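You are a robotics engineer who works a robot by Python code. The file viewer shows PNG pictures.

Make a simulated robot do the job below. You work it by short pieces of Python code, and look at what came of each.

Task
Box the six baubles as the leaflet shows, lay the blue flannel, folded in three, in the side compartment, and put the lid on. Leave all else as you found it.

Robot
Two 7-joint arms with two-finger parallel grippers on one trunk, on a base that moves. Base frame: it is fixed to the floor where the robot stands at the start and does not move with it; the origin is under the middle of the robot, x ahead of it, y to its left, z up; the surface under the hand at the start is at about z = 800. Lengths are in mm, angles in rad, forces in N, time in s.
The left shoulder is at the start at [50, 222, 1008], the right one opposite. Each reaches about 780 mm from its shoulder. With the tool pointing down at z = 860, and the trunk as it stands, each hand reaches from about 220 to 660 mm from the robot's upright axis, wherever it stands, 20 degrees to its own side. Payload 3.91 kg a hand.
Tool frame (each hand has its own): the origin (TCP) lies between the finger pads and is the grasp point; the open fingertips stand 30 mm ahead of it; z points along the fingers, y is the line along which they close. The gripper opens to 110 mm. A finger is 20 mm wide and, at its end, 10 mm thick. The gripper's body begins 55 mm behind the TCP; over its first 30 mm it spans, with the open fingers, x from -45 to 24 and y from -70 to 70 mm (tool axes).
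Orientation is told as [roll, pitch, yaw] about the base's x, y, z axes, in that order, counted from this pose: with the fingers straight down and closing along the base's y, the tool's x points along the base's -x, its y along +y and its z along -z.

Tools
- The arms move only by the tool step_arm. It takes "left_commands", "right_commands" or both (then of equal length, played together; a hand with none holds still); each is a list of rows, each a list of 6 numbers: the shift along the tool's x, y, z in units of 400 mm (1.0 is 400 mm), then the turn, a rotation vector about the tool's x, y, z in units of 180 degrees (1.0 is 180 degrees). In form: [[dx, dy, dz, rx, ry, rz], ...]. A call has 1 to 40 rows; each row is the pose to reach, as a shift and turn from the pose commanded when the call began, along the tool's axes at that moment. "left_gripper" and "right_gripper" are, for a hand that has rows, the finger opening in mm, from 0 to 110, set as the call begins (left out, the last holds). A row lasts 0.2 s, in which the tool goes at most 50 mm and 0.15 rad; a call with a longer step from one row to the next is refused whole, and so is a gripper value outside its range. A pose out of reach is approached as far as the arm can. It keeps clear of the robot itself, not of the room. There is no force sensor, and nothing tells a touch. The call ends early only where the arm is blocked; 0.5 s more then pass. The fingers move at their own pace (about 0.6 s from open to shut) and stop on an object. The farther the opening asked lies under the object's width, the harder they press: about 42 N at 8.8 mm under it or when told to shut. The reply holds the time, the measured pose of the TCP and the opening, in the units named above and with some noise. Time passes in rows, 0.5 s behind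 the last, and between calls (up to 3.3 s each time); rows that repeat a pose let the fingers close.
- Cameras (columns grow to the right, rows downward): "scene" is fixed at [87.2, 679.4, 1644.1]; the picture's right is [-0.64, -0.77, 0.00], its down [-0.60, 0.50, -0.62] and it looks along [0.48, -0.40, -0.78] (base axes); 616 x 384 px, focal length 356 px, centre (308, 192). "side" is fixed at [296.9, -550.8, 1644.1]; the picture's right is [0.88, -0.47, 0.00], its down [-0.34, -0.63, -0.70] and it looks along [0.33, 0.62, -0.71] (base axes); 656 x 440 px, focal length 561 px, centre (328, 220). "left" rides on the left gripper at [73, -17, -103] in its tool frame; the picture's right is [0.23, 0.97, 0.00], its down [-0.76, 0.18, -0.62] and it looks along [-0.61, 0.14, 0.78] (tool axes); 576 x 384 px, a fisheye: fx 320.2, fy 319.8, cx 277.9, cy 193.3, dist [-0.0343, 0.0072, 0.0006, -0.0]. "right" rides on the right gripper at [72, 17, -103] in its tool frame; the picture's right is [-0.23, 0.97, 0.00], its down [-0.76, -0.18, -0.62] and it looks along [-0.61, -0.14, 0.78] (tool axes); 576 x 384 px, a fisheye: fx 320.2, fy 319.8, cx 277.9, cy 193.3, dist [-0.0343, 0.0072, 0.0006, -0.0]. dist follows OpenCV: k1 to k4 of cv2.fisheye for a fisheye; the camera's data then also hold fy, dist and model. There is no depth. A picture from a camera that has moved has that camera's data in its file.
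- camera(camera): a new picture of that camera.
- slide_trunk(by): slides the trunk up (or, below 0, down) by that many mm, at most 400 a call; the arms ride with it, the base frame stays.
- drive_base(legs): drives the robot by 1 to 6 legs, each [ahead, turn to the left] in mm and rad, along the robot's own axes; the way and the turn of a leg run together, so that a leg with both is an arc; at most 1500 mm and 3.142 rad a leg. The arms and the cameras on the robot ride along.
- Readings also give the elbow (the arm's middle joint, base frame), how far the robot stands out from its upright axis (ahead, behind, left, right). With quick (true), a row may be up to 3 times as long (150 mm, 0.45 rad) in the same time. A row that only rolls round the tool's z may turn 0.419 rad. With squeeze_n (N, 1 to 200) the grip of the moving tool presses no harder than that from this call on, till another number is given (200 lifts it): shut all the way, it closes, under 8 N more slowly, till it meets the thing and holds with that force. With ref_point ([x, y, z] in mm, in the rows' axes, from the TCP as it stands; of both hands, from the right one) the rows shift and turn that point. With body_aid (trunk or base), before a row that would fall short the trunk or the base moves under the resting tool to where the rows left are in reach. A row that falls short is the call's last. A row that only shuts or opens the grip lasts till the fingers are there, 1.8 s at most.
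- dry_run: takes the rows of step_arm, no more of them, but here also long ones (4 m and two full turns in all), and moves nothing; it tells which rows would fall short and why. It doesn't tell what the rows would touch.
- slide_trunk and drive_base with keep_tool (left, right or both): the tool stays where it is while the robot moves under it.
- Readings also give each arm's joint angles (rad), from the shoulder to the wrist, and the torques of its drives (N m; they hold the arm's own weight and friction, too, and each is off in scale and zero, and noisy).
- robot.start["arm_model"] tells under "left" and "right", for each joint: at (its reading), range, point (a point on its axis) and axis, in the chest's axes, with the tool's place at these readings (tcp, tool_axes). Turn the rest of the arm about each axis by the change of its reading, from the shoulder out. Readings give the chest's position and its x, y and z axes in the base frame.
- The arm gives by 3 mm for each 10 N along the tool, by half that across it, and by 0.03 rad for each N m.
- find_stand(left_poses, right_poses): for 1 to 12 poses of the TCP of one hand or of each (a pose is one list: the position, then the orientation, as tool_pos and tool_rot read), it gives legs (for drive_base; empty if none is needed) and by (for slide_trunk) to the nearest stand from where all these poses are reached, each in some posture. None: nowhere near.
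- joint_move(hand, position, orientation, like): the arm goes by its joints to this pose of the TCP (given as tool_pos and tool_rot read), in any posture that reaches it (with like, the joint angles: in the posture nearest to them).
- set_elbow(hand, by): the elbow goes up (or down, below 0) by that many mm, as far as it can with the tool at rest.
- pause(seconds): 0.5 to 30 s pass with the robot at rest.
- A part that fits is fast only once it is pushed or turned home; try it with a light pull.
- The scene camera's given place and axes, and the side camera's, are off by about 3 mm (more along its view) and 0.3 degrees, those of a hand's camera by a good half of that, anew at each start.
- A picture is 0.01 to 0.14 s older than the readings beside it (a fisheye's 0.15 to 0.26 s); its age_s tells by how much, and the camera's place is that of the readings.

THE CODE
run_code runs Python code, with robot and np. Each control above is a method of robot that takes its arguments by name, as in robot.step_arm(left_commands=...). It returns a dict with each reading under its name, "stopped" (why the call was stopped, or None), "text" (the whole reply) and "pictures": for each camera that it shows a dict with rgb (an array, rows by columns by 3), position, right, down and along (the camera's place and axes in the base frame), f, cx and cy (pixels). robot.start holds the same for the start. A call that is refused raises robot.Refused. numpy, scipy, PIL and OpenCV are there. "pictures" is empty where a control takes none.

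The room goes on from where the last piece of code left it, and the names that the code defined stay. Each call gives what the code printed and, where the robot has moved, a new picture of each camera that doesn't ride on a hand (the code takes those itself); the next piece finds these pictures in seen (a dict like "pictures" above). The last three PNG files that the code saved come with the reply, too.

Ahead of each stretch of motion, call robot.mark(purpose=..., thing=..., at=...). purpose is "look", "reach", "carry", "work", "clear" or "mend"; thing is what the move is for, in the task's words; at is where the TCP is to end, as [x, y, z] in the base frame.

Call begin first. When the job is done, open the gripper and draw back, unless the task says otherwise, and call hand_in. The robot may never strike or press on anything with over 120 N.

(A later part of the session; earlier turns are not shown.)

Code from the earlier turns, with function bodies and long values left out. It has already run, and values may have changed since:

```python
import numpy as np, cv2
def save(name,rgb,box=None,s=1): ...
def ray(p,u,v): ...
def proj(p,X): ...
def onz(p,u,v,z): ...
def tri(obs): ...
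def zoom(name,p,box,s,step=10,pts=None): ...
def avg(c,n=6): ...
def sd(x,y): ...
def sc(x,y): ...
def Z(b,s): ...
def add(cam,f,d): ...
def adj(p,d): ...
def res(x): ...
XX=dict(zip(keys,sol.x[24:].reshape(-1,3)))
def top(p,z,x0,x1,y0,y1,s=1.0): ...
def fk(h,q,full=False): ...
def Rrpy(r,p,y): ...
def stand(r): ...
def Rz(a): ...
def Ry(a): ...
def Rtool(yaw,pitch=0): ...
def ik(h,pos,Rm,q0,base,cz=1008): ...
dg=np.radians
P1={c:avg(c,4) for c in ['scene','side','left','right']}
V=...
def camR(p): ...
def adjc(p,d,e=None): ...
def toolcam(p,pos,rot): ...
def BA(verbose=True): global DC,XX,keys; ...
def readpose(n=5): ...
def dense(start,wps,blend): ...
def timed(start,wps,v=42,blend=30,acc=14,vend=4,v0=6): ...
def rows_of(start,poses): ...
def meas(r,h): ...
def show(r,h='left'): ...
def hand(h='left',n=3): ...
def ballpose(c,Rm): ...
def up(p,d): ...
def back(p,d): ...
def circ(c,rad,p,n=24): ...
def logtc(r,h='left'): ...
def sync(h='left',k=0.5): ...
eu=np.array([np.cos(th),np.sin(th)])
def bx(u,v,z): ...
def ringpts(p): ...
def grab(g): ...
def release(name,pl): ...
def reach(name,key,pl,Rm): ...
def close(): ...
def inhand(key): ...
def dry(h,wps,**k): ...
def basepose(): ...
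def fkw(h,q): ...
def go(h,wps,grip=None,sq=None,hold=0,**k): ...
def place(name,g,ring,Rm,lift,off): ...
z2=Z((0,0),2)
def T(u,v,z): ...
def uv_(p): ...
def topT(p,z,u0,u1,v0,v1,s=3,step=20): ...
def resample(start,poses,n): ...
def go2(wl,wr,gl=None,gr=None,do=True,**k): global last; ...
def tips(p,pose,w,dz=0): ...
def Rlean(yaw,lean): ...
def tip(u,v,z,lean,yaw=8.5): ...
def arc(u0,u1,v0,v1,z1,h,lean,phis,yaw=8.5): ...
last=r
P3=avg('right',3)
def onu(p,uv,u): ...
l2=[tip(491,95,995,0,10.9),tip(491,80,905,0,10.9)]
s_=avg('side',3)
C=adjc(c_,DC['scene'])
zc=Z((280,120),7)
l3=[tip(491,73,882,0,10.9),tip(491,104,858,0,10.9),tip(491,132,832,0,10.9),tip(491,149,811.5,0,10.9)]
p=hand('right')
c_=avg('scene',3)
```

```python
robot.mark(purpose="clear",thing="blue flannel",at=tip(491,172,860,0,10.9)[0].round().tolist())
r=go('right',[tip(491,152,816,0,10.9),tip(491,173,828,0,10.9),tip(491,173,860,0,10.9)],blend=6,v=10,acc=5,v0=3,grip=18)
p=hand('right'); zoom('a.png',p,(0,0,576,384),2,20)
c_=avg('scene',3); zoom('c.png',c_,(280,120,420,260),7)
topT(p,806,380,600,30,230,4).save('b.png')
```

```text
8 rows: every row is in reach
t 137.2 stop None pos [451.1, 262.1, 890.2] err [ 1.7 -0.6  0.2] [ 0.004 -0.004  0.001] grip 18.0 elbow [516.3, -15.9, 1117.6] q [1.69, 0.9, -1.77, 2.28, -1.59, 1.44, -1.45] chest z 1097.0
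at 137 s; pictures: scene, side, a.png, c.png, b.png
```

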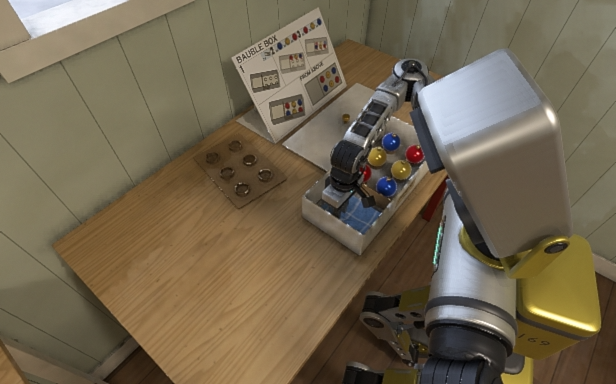

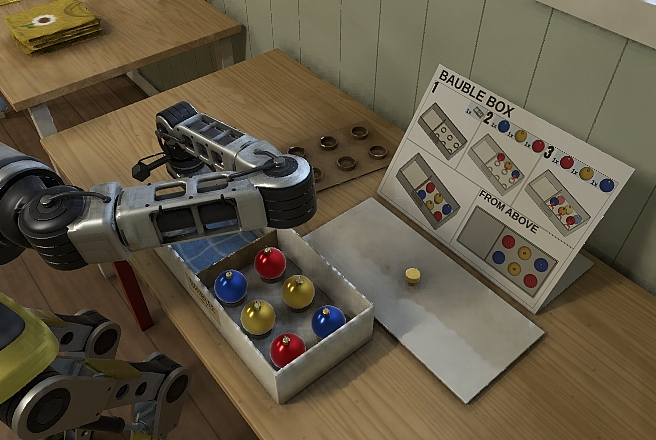

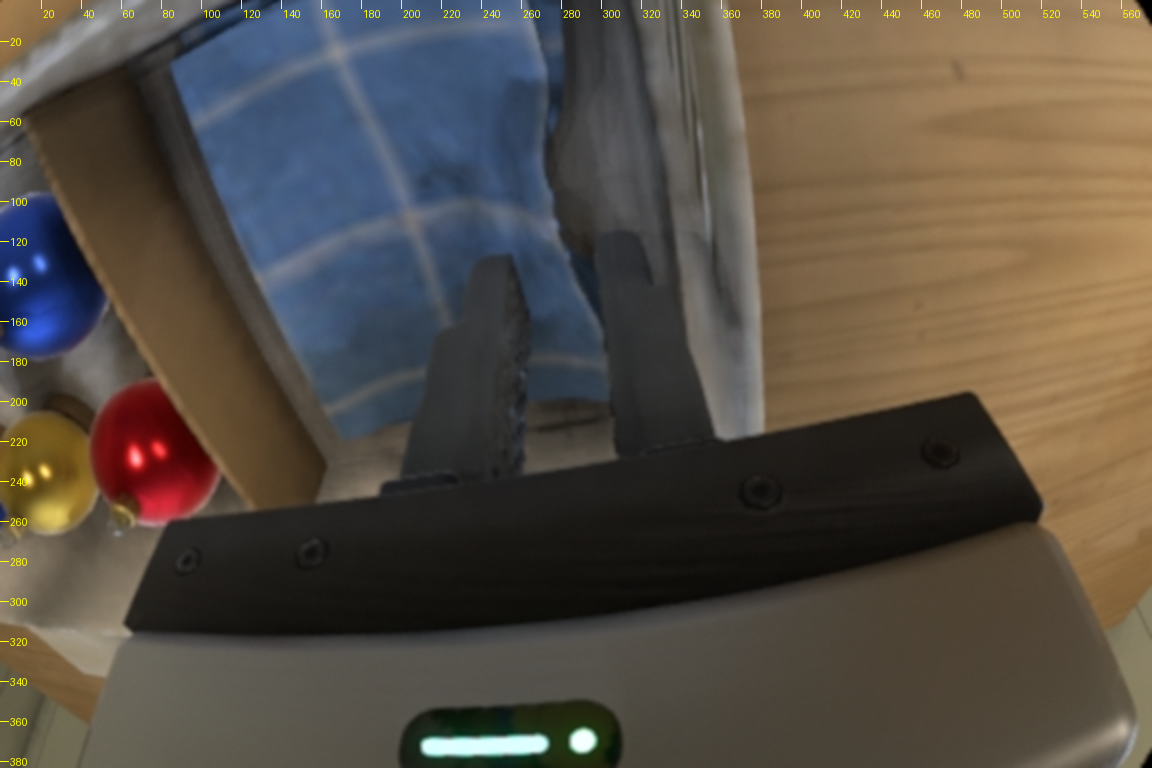

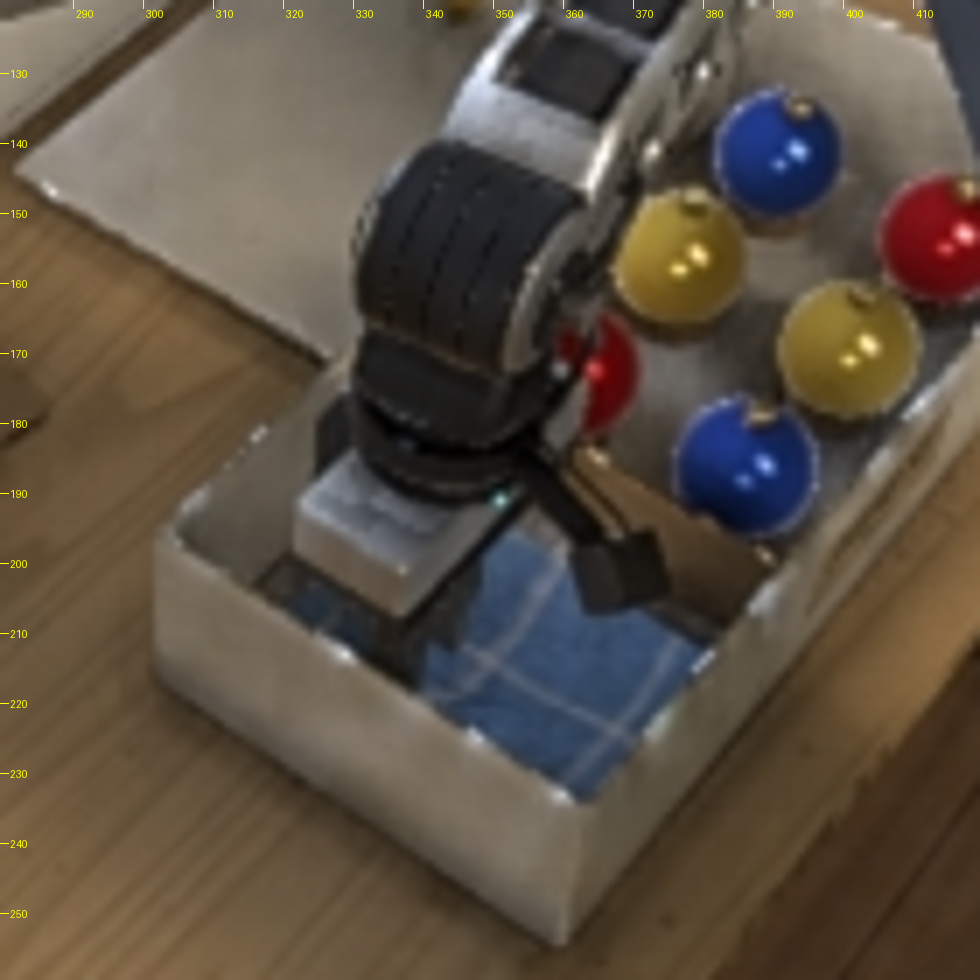

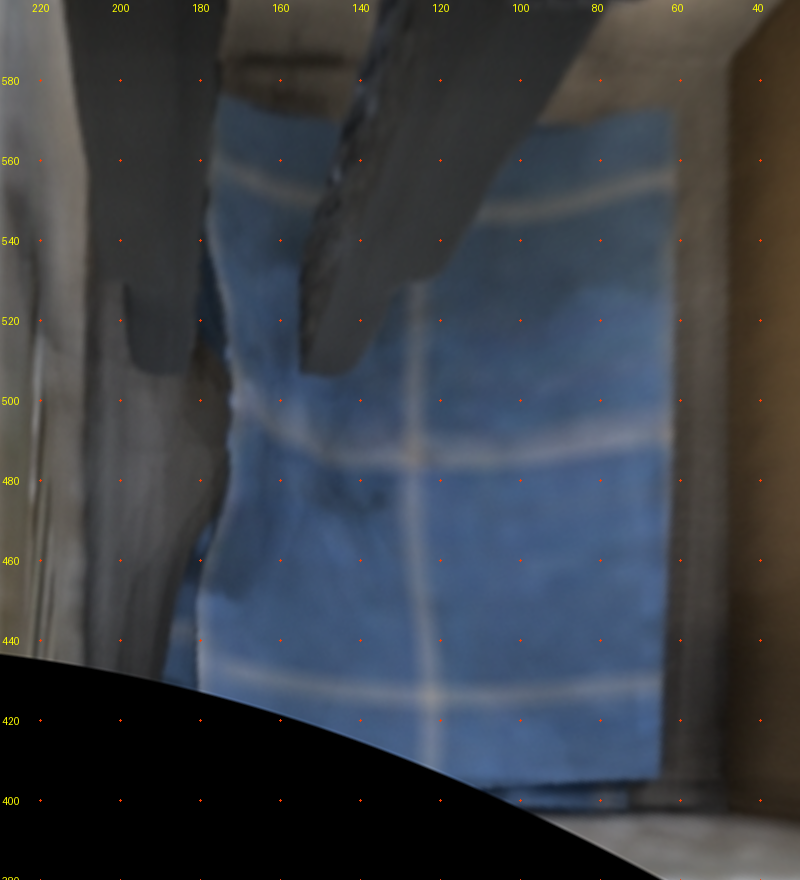

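```python
s3=tip(491,174,807.5,8,10.9)
robot.mark(purpose="work",thing="blue flannel",at=s3[0].round().tolist())
r=go('right',[tip(491,154,842,6,10.9),tip(491,164,822,8,10.9),s3],blend=8,v=12,acc=6,v0=4,vend=2,grip=2)
p=hand('right'); zoom('a.png',p,(0,0,576,384),2,20)
```

```text
8 rows: every row is in reach
t 139.1 stop None pos [450.8, 259.8, 839.9] err [0.8 0.2 2.7] [-0.004 -0.007  0.002] grip 0.0 elbow [509.8, -41.0, 1091.9] q [1.56, 0.99, -1.84, 2.29, -1.79, 1.23, -1.49] chest z 1098.2
at 139 s; pictures: scene, side, a.png
```

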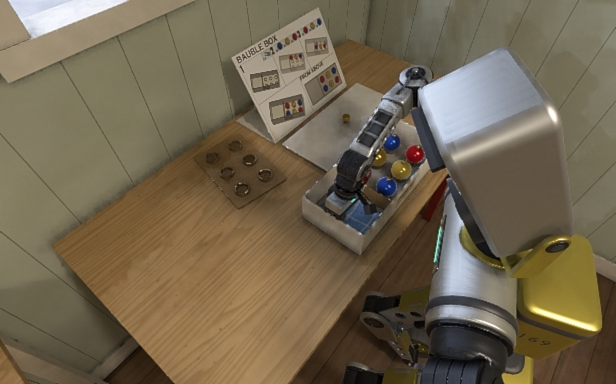

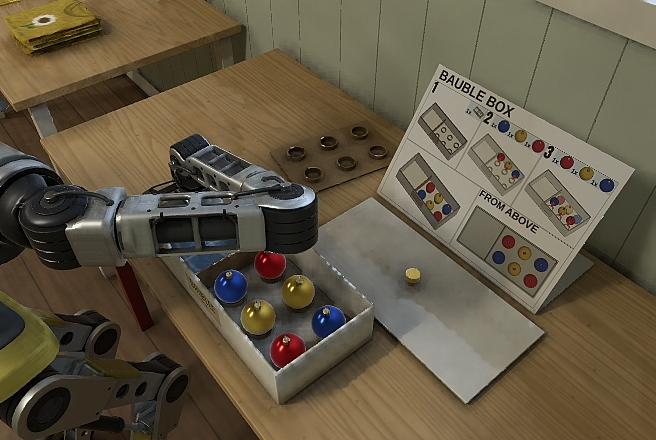

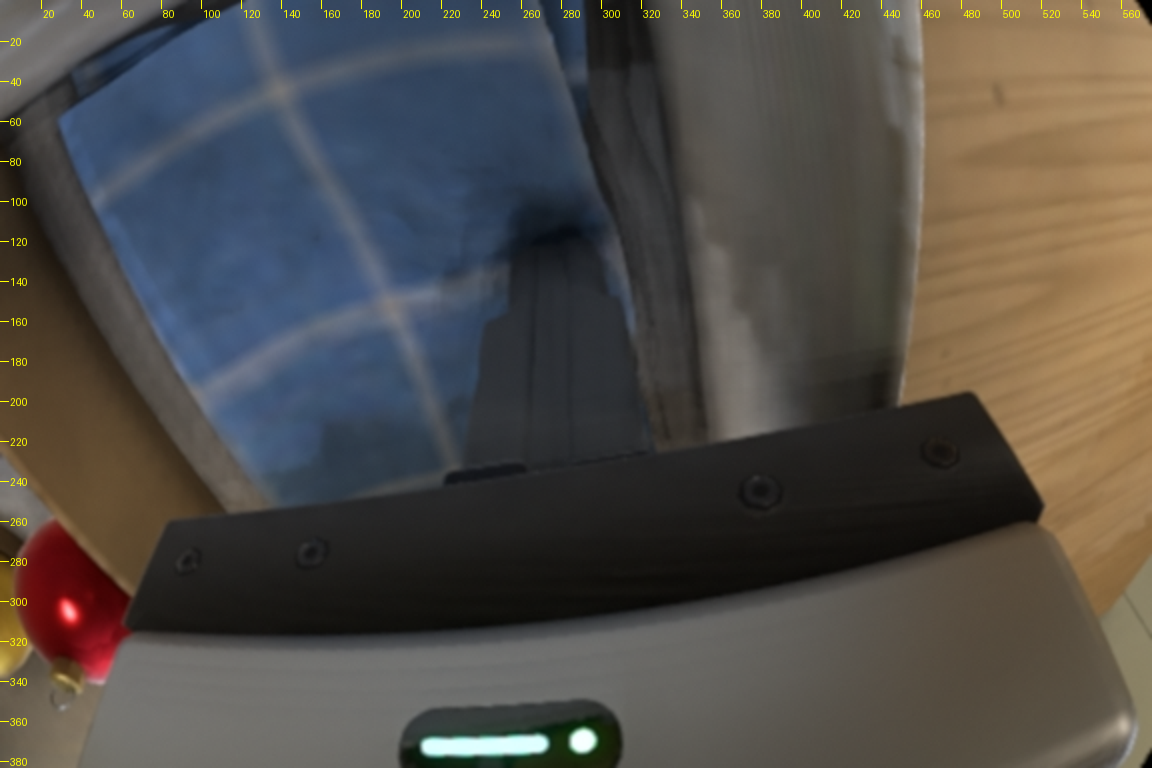

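```python
kn=(np.array([748,-49.5,843.]),Rtool(dg(-15),0))
o1=tip(505,140,925,0,8)
assert dry('right',[tip(491,170,880,4,10.9),o1,(bx(130,-60,965),Rtool(dg(-5),0)),up(kn,70),kn,up(kn,112),(bx(0,0,955),kn[1]),(bx(0,0,929),kn[1])],blend=[20,20,40,30,0,30,10])
robot.mark(purpose="clear",thing="blue flannel",at=o1[0].round().tolist())
r=go('right',[tip(491,171,880,4,10.9),o1],blend=30,v=30)
p=hand('right'); zoom('a.png',p,(0,0,576,384),2,20)
topT(p,808,380,600,30,230,4).save('b.png')
```

```text
28 rows: every row is in reach
7 rows: every row is in reach
t 140.9 stop None pos [469.9, 234.0, 956.0] err [0.5 1.  1. ] [0.004 0.001 0.   ] grip 0.0 elbow [497.5, -52.4, 1142.1] q [1.85, 1.03, -1.69, 2.27, -1.39, 1.57, -1.54] chest z 1097.5
at 141 s; pictures: scene, side, a.png, b.png
```

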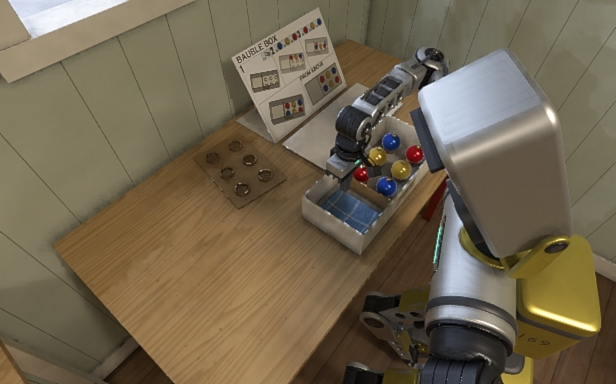

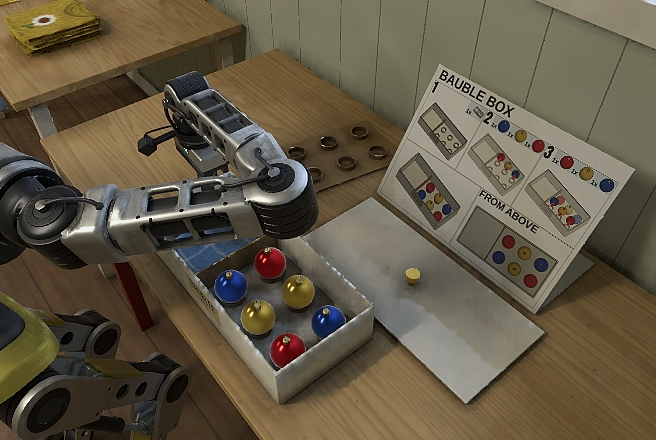

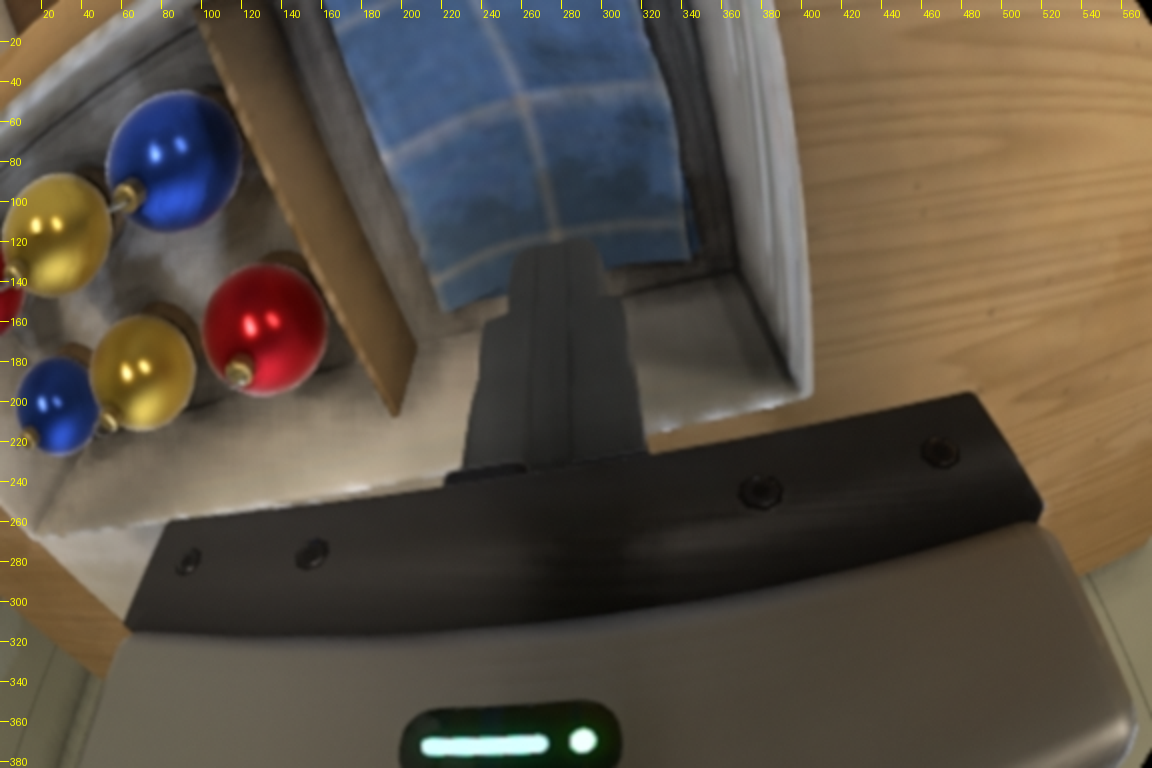

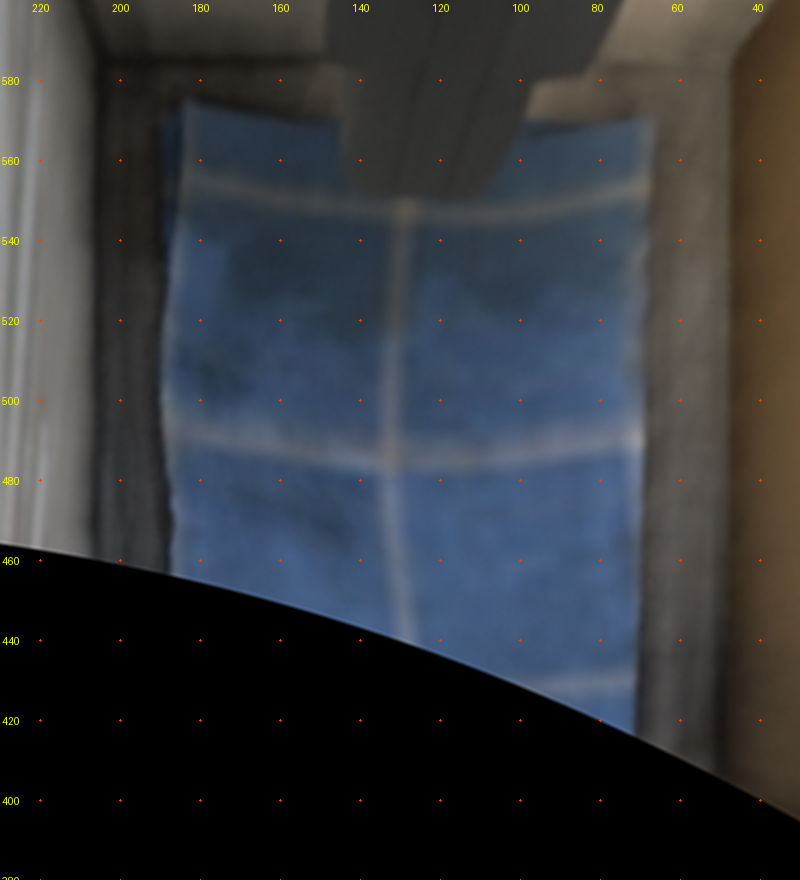

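```python
PR4=avg('right',3)
robot.mark(purpose="reach",thing="lid",at=kn[0].round().tolist())
r=go('right',[(bx(135,-50,965),Rtool(dg(-5),0)),up(kn,62)],blend=60,grip=52)
PR5=avg('right',3); p=adjc(PR5,DC['right'])
zoom('a.png',p,(0,0,576,384),2,20,proj(p,np.array([[748+14*np.cos(t),-49.5+14*np.sin(t),836.5] for t in np.linspace(0,2*np.pi,12,endpoint=False)])))
s_=avg('side',4); zoom('b.png',s_,(130,160,390,410),4)
c_=avg('scene',4); zoom('c.png',c_,(280,120,420,260),7)
```

```text
13 rows: every row is in reach
t 143.8 stop None pos [747.8, -47.5, 904.6] err [-0.2  2.  -0.4] [-0.     0.003  0.005] grip 52.5 elbow [467.6, -108.9, 1107.8] q [1.7, 1.26, -1.78, 1.04, -1.5, 1.52, -2.6] chest z 1097.1
at 144 s; pictures: scene, side, a.png, b.png, c.png
```

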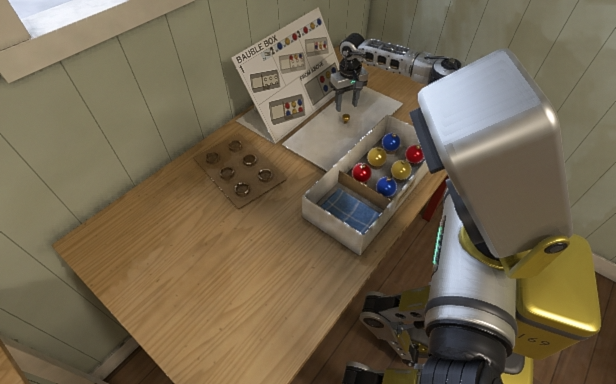

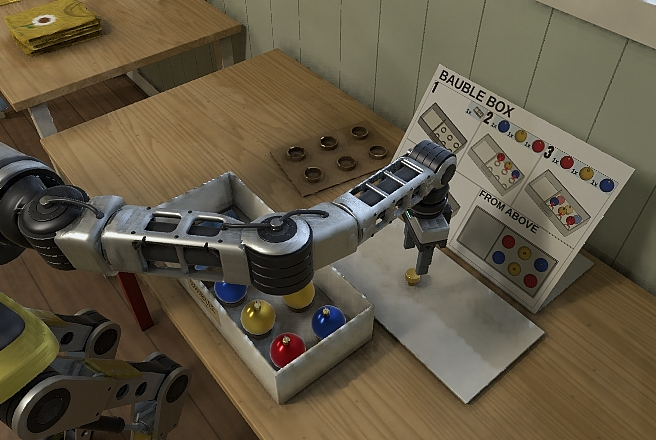

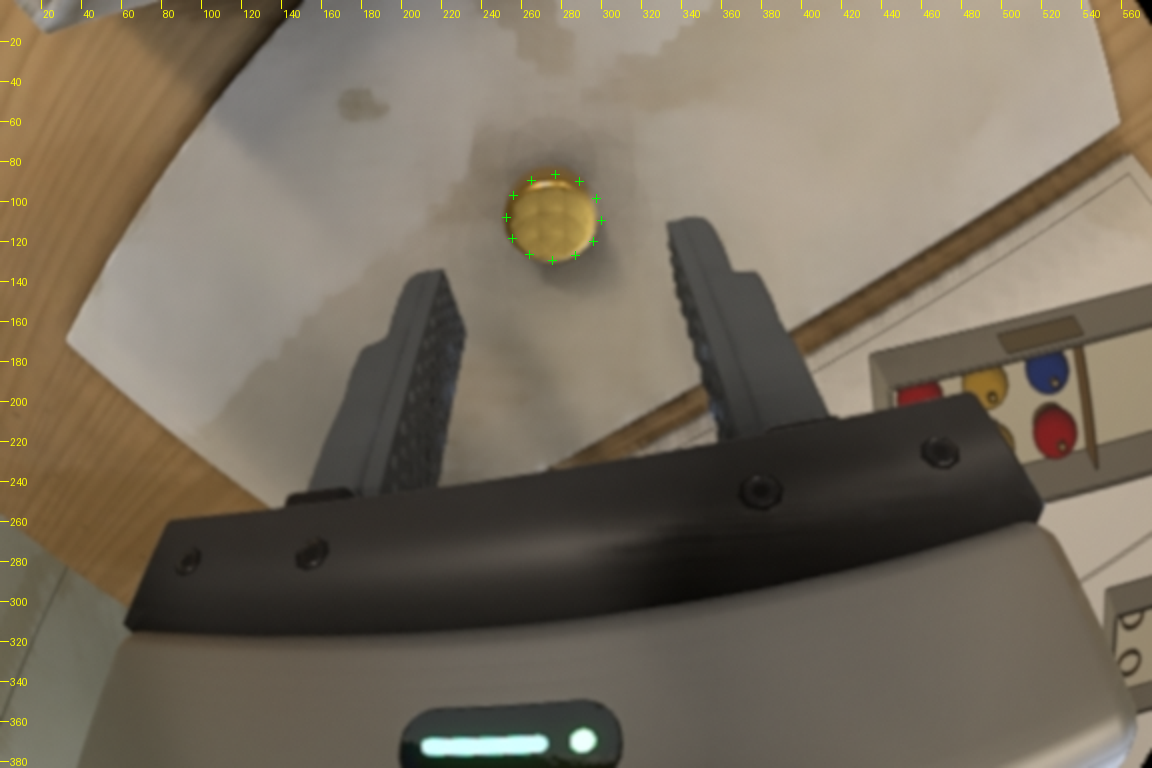

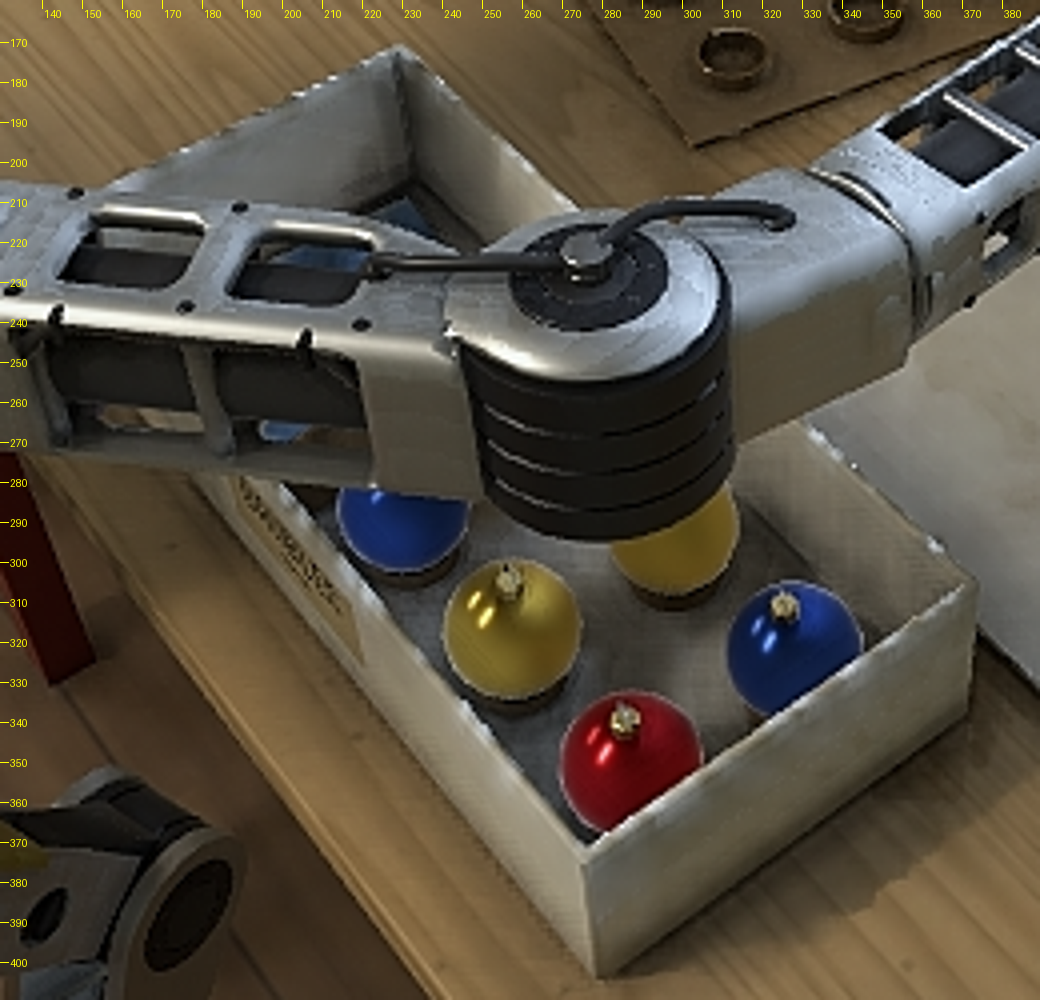

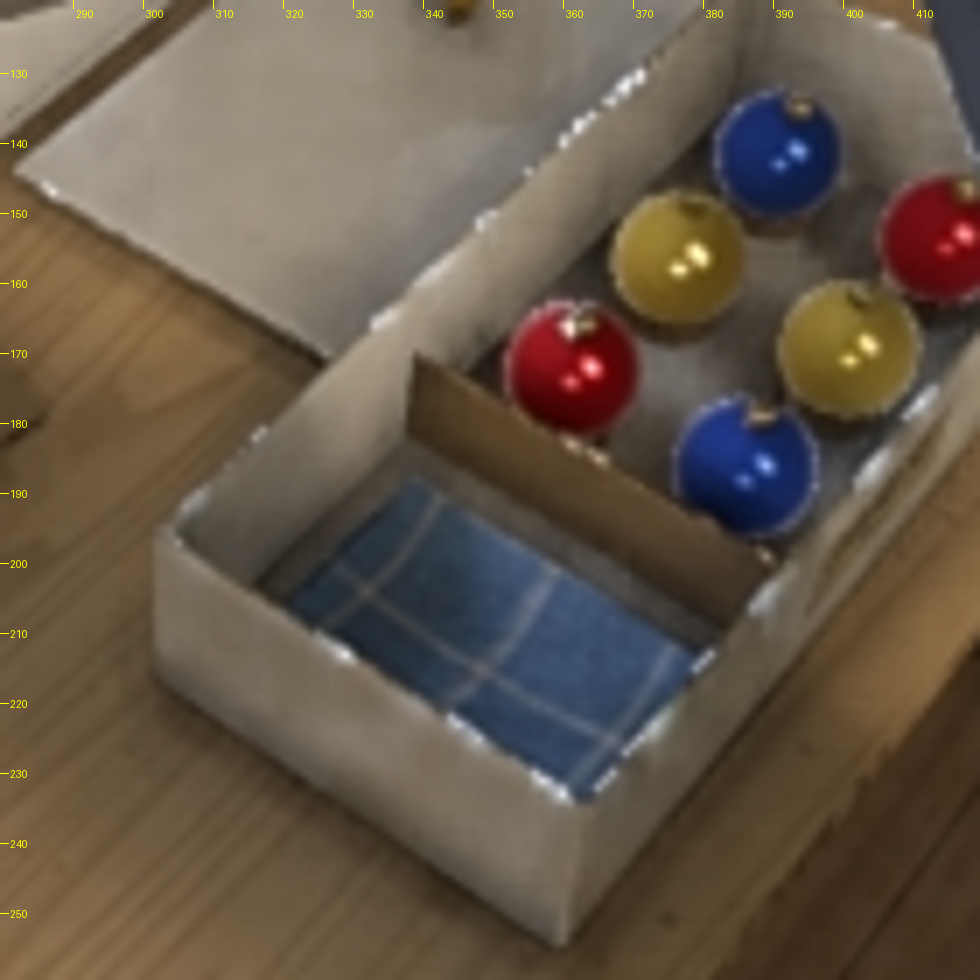

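```python
V['R3']=('right',P3);V['R4']=('right',PR4);V['R5']=('right',PR5)
add('R3',z2,{'lidNR':(259,256),'lidFL':(993,269),'knob':(665,268),'C':(486,101)})
add('R5',z2,{'lidNR':(65,340),'lidFL':(1120,123),'knob':(553,222),'C':(47,33)})
add('R4',z2,{'B':(813,397),'divF':(395,415)})
BA(False)
for k in ['A','B','C','D','Ab','Db','lidFL','lidFR','lidNR','knob','f1','f2','f3','n1','n2','n3']: print(k,XX[k].round(1),uv_(XX[k]).round(1))
S=adjc(s_,DC['side']);C=adjc(c_,DC['scene'])
S0=adjc(P1['side'],DC['side'])
topT(S0,892.3,370,610,-250,230,3).rotate(0).save('a.png')
topT(S0,807,600,850,-440,60,3).save('b.png')
zoom('c.png',P1['side'],(430,300,560,415),9)
```

```text
scene [-0.2197, -0.2336, 1.935, -0.0022, 0.0017, 0.0023]
side [0.4104, 2.461, -1.1099, 0.0004, 0.0035, 0.0033]
left [-0.2903, 1.2002, 0.5338, 0.0014, 0.0075, 0.0019]
right [-1.8074, -0.5915, -1.1517, -0.0059, 0.0003, 0.0003]
A [346.1 281.2 892.2] [393.1 210.7 892.2]
B [542.1 320.  893.1] [592.9 211.7 893.1]
C [ 623.  -110.   893.7] [ 591.  -225.8  893.7]
D [ 429.3 -147.7  891.5] [ 393.6 -226.2  891.5]
Ab [345.6 281.4 803.5] [392.6 211.  803.5]
Db [ 428.6 -148.   797.8] [ 392.8 -226.4  797.8]
lidFL [806.9 188.4 808.7] [828.   32.5 808.7]
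lidFR [ 891.9 -252.1  807.2] [ 828.1 -416.2  807.2]
lidNR [ 687.1 -290.3  808.1] [ 619.8 -415.   808.1]
knob [748.  -50.5 836.4] [ 725.  -191.   836.4]
f1 [527.4  97.5 812.4] [536.4  -4.  812.4]
f2 [543.3  13.4 811.9] [536.1 -89.6 811.9]
f3 [559.2 -70.4 813.3] [ 535.8 -174.9  813.3]
n1 [442.7  81.  813.2] [450.1  -4.2 813.2]
n2 [459.   -2.6 811.8] [450.2 -89.3 811.8]
n3 [474.6 -87.1 813.5] [ 449.6 -175.3  813.5]
at 144 s; pictures: a.png, b.png, c.png
```

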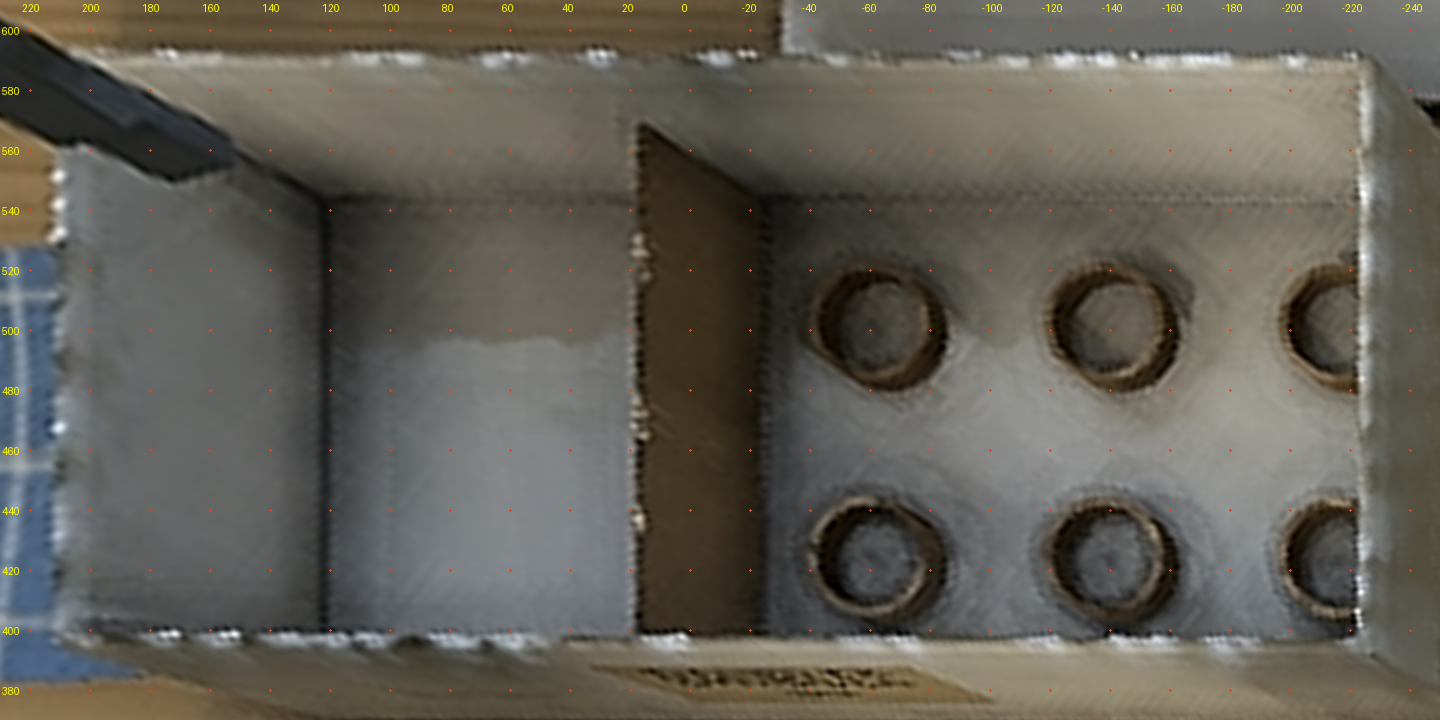

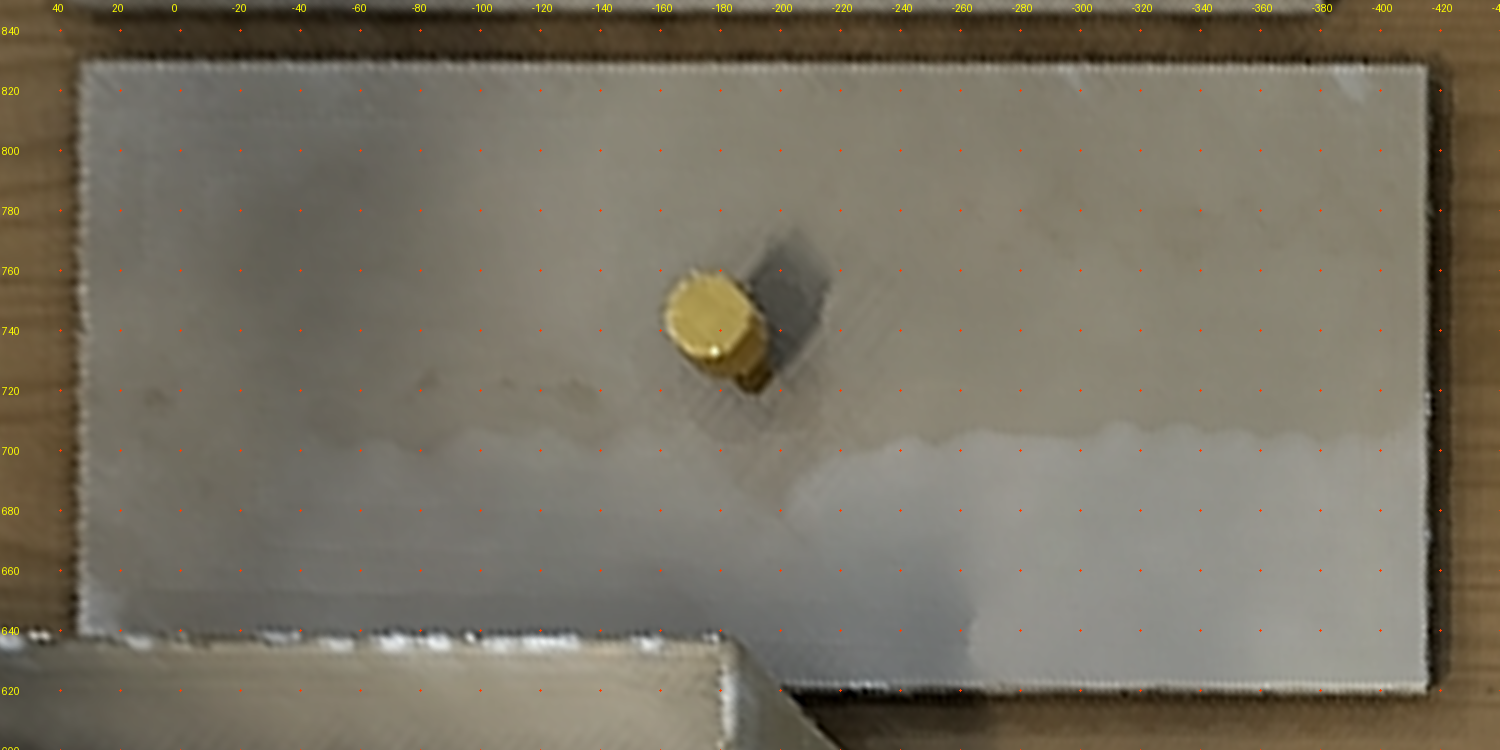

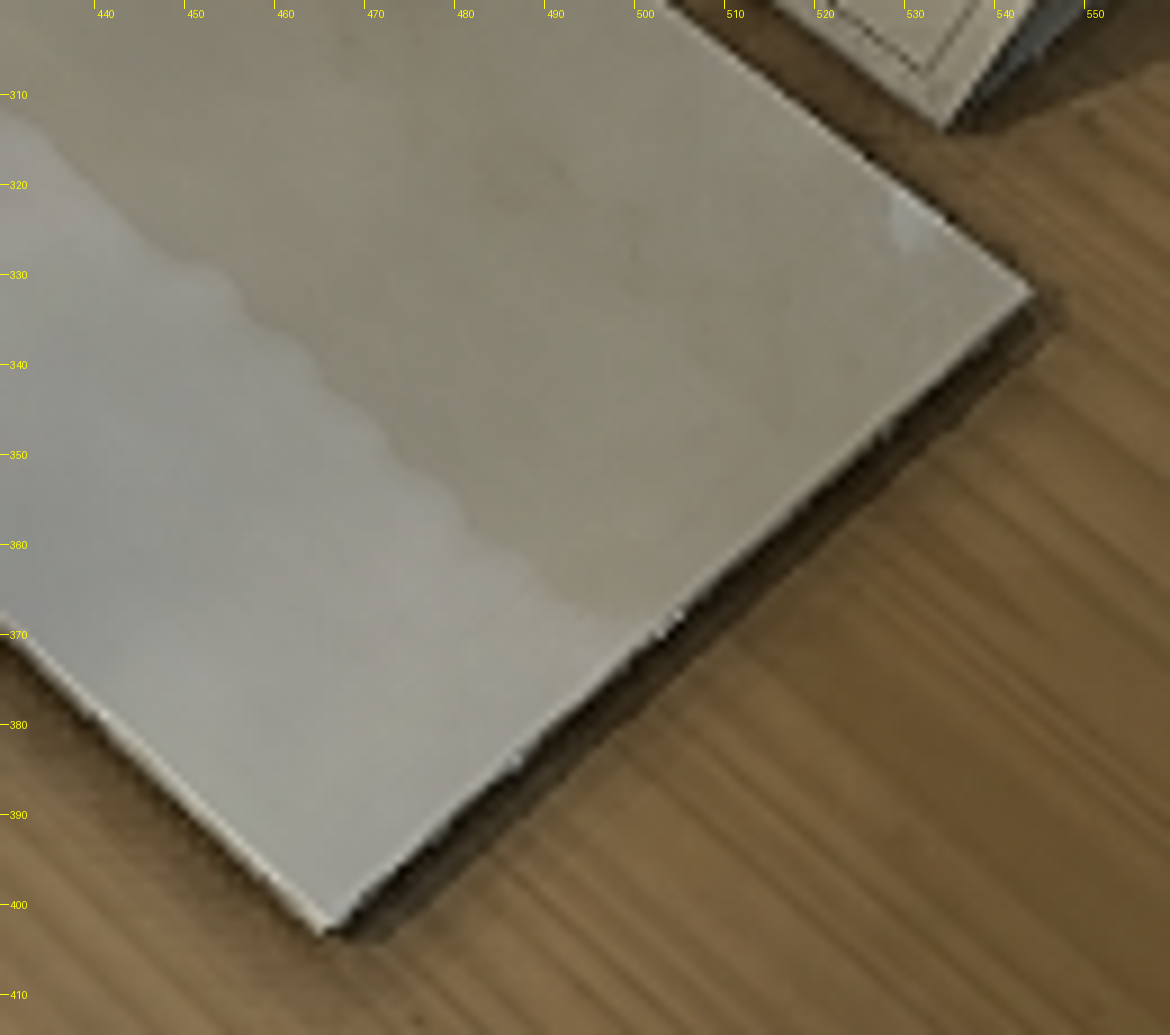

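```python
sync('right',0.6)
kn=(np.array([747.8,-50.5,843.]),Rtool(dg(-15),0))
r=go('right',[kn],v=22,vend=3)
p=hand('right'); zoom('b.png',p,(150,60,400,260),4,20)
r=go('right',[],grip=0,sq=35,hold=2); g_meas=meas(last,'right')
PK=avg('right',3); p=adjc(PK,DC['right']); zoom('a.png',p,(0,0,576,384),2,20)
```

```text
5 rows: every row is in reach
t 145.2 stop None pos [750.3, -50.7, 844.5] err [ 2.5 -0.2  1.5] [ 0.005 -0.004 -0.001] grip 52.5 elbow [466.9, -105.0, 1093.0] q [1.55, 1.24, -1.79, 1.0, -1.44, 1.36, -2.62] chest z 1097.1
t 146.6 stop None pos [750.3, -50.6, 844.5] err [ 2.5 -0.1  1.5] [ 0.005 -0.004 -0.001] grip 27.0 elbow [466.9, -105.0, 1093.0] q [1.55, 1.24, -1.79, 1.0, -1.44, 1.36, -2.62] chest z 1097.1
at 147 s; pictures: scene, side, b.png, a.png
```

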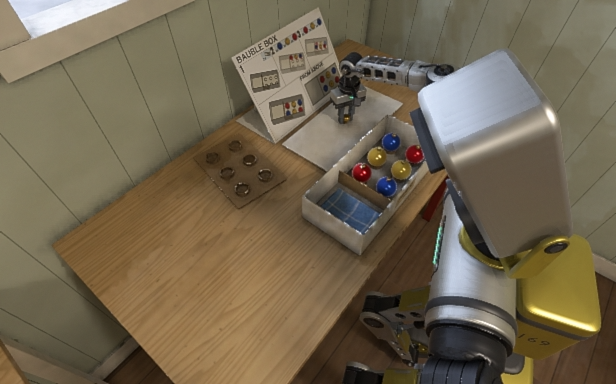

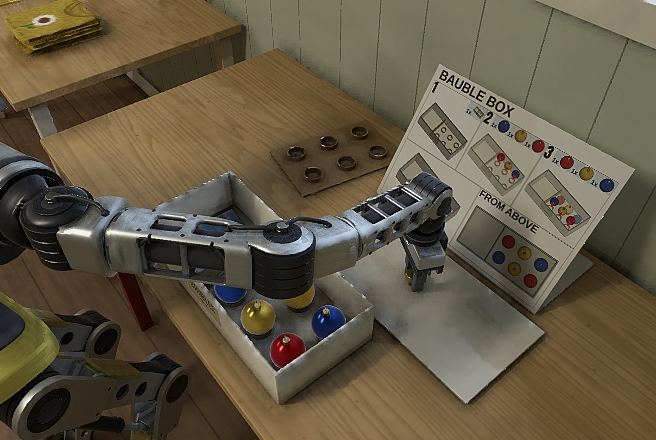

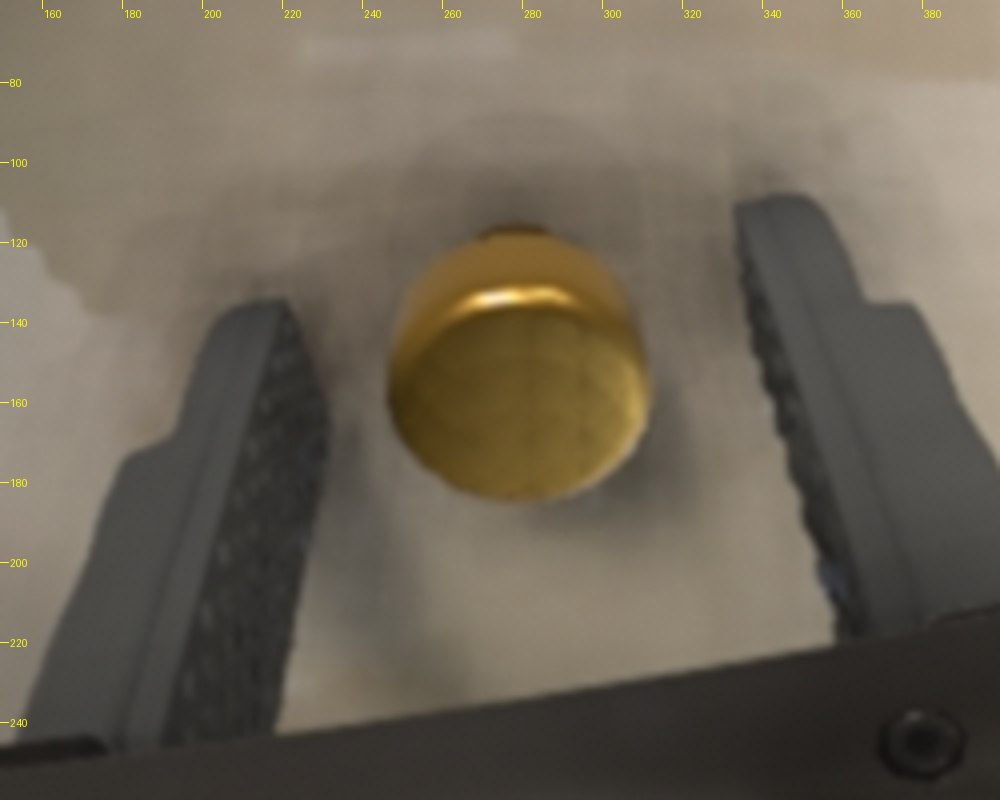

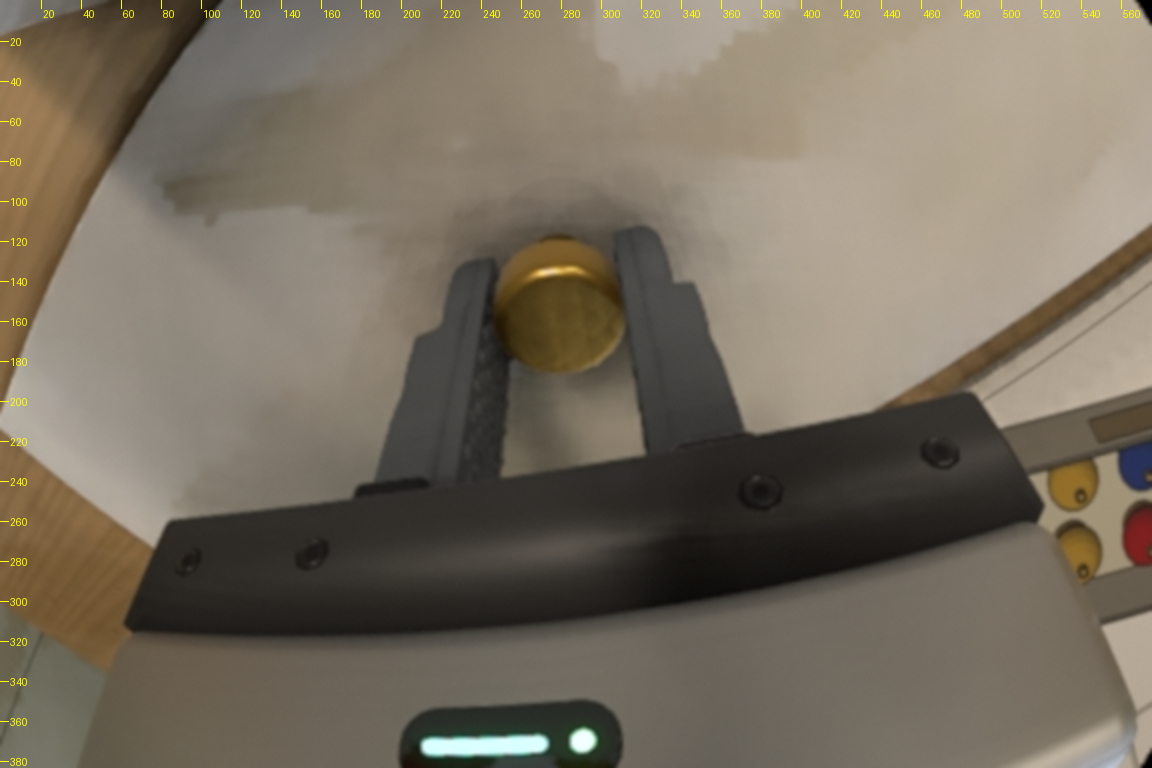

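```python
dl=T(-231.4,183.8,0)
hov=(kn[0]+dl+[0,0,102],kn[1])
robot.mark(purpose="carry",thing="lid",at=(kn[0]+dl+[0,0,87]).round().tolist())
r=go('right',[(kn[0]+T(-6,0,126),kn[1]),(kn[0]+dl+[0,0,128],kn[1]),hov],blend=[25,20],v=30,acc=9,vend=3)
p=hand('right'); zoom('a.png',p,(0,0,576,384),2,20)
s_=avg('side',4); zoom('b.png',s_,(120,150,400,420),4)
c_=avg('scene',4); zoom('c.png',c_,(280,100,450,270),6)
```

```text
18 rows: every row is in reach
t 150.5 stop None pos [486.1, 86.4, 945.0] err [0.3 0.2 0. ] [ 0.005 -0.004 -0.001] grip 27.0 elbow [380.6, -182.0, 1094.2] q [1.85, 1.64, -1.66, 2.39, -1.45, 1.7, -1.61] chest z 1093.9
at 151 s; pictures: scene, side, a.png, b.png, c.png
```

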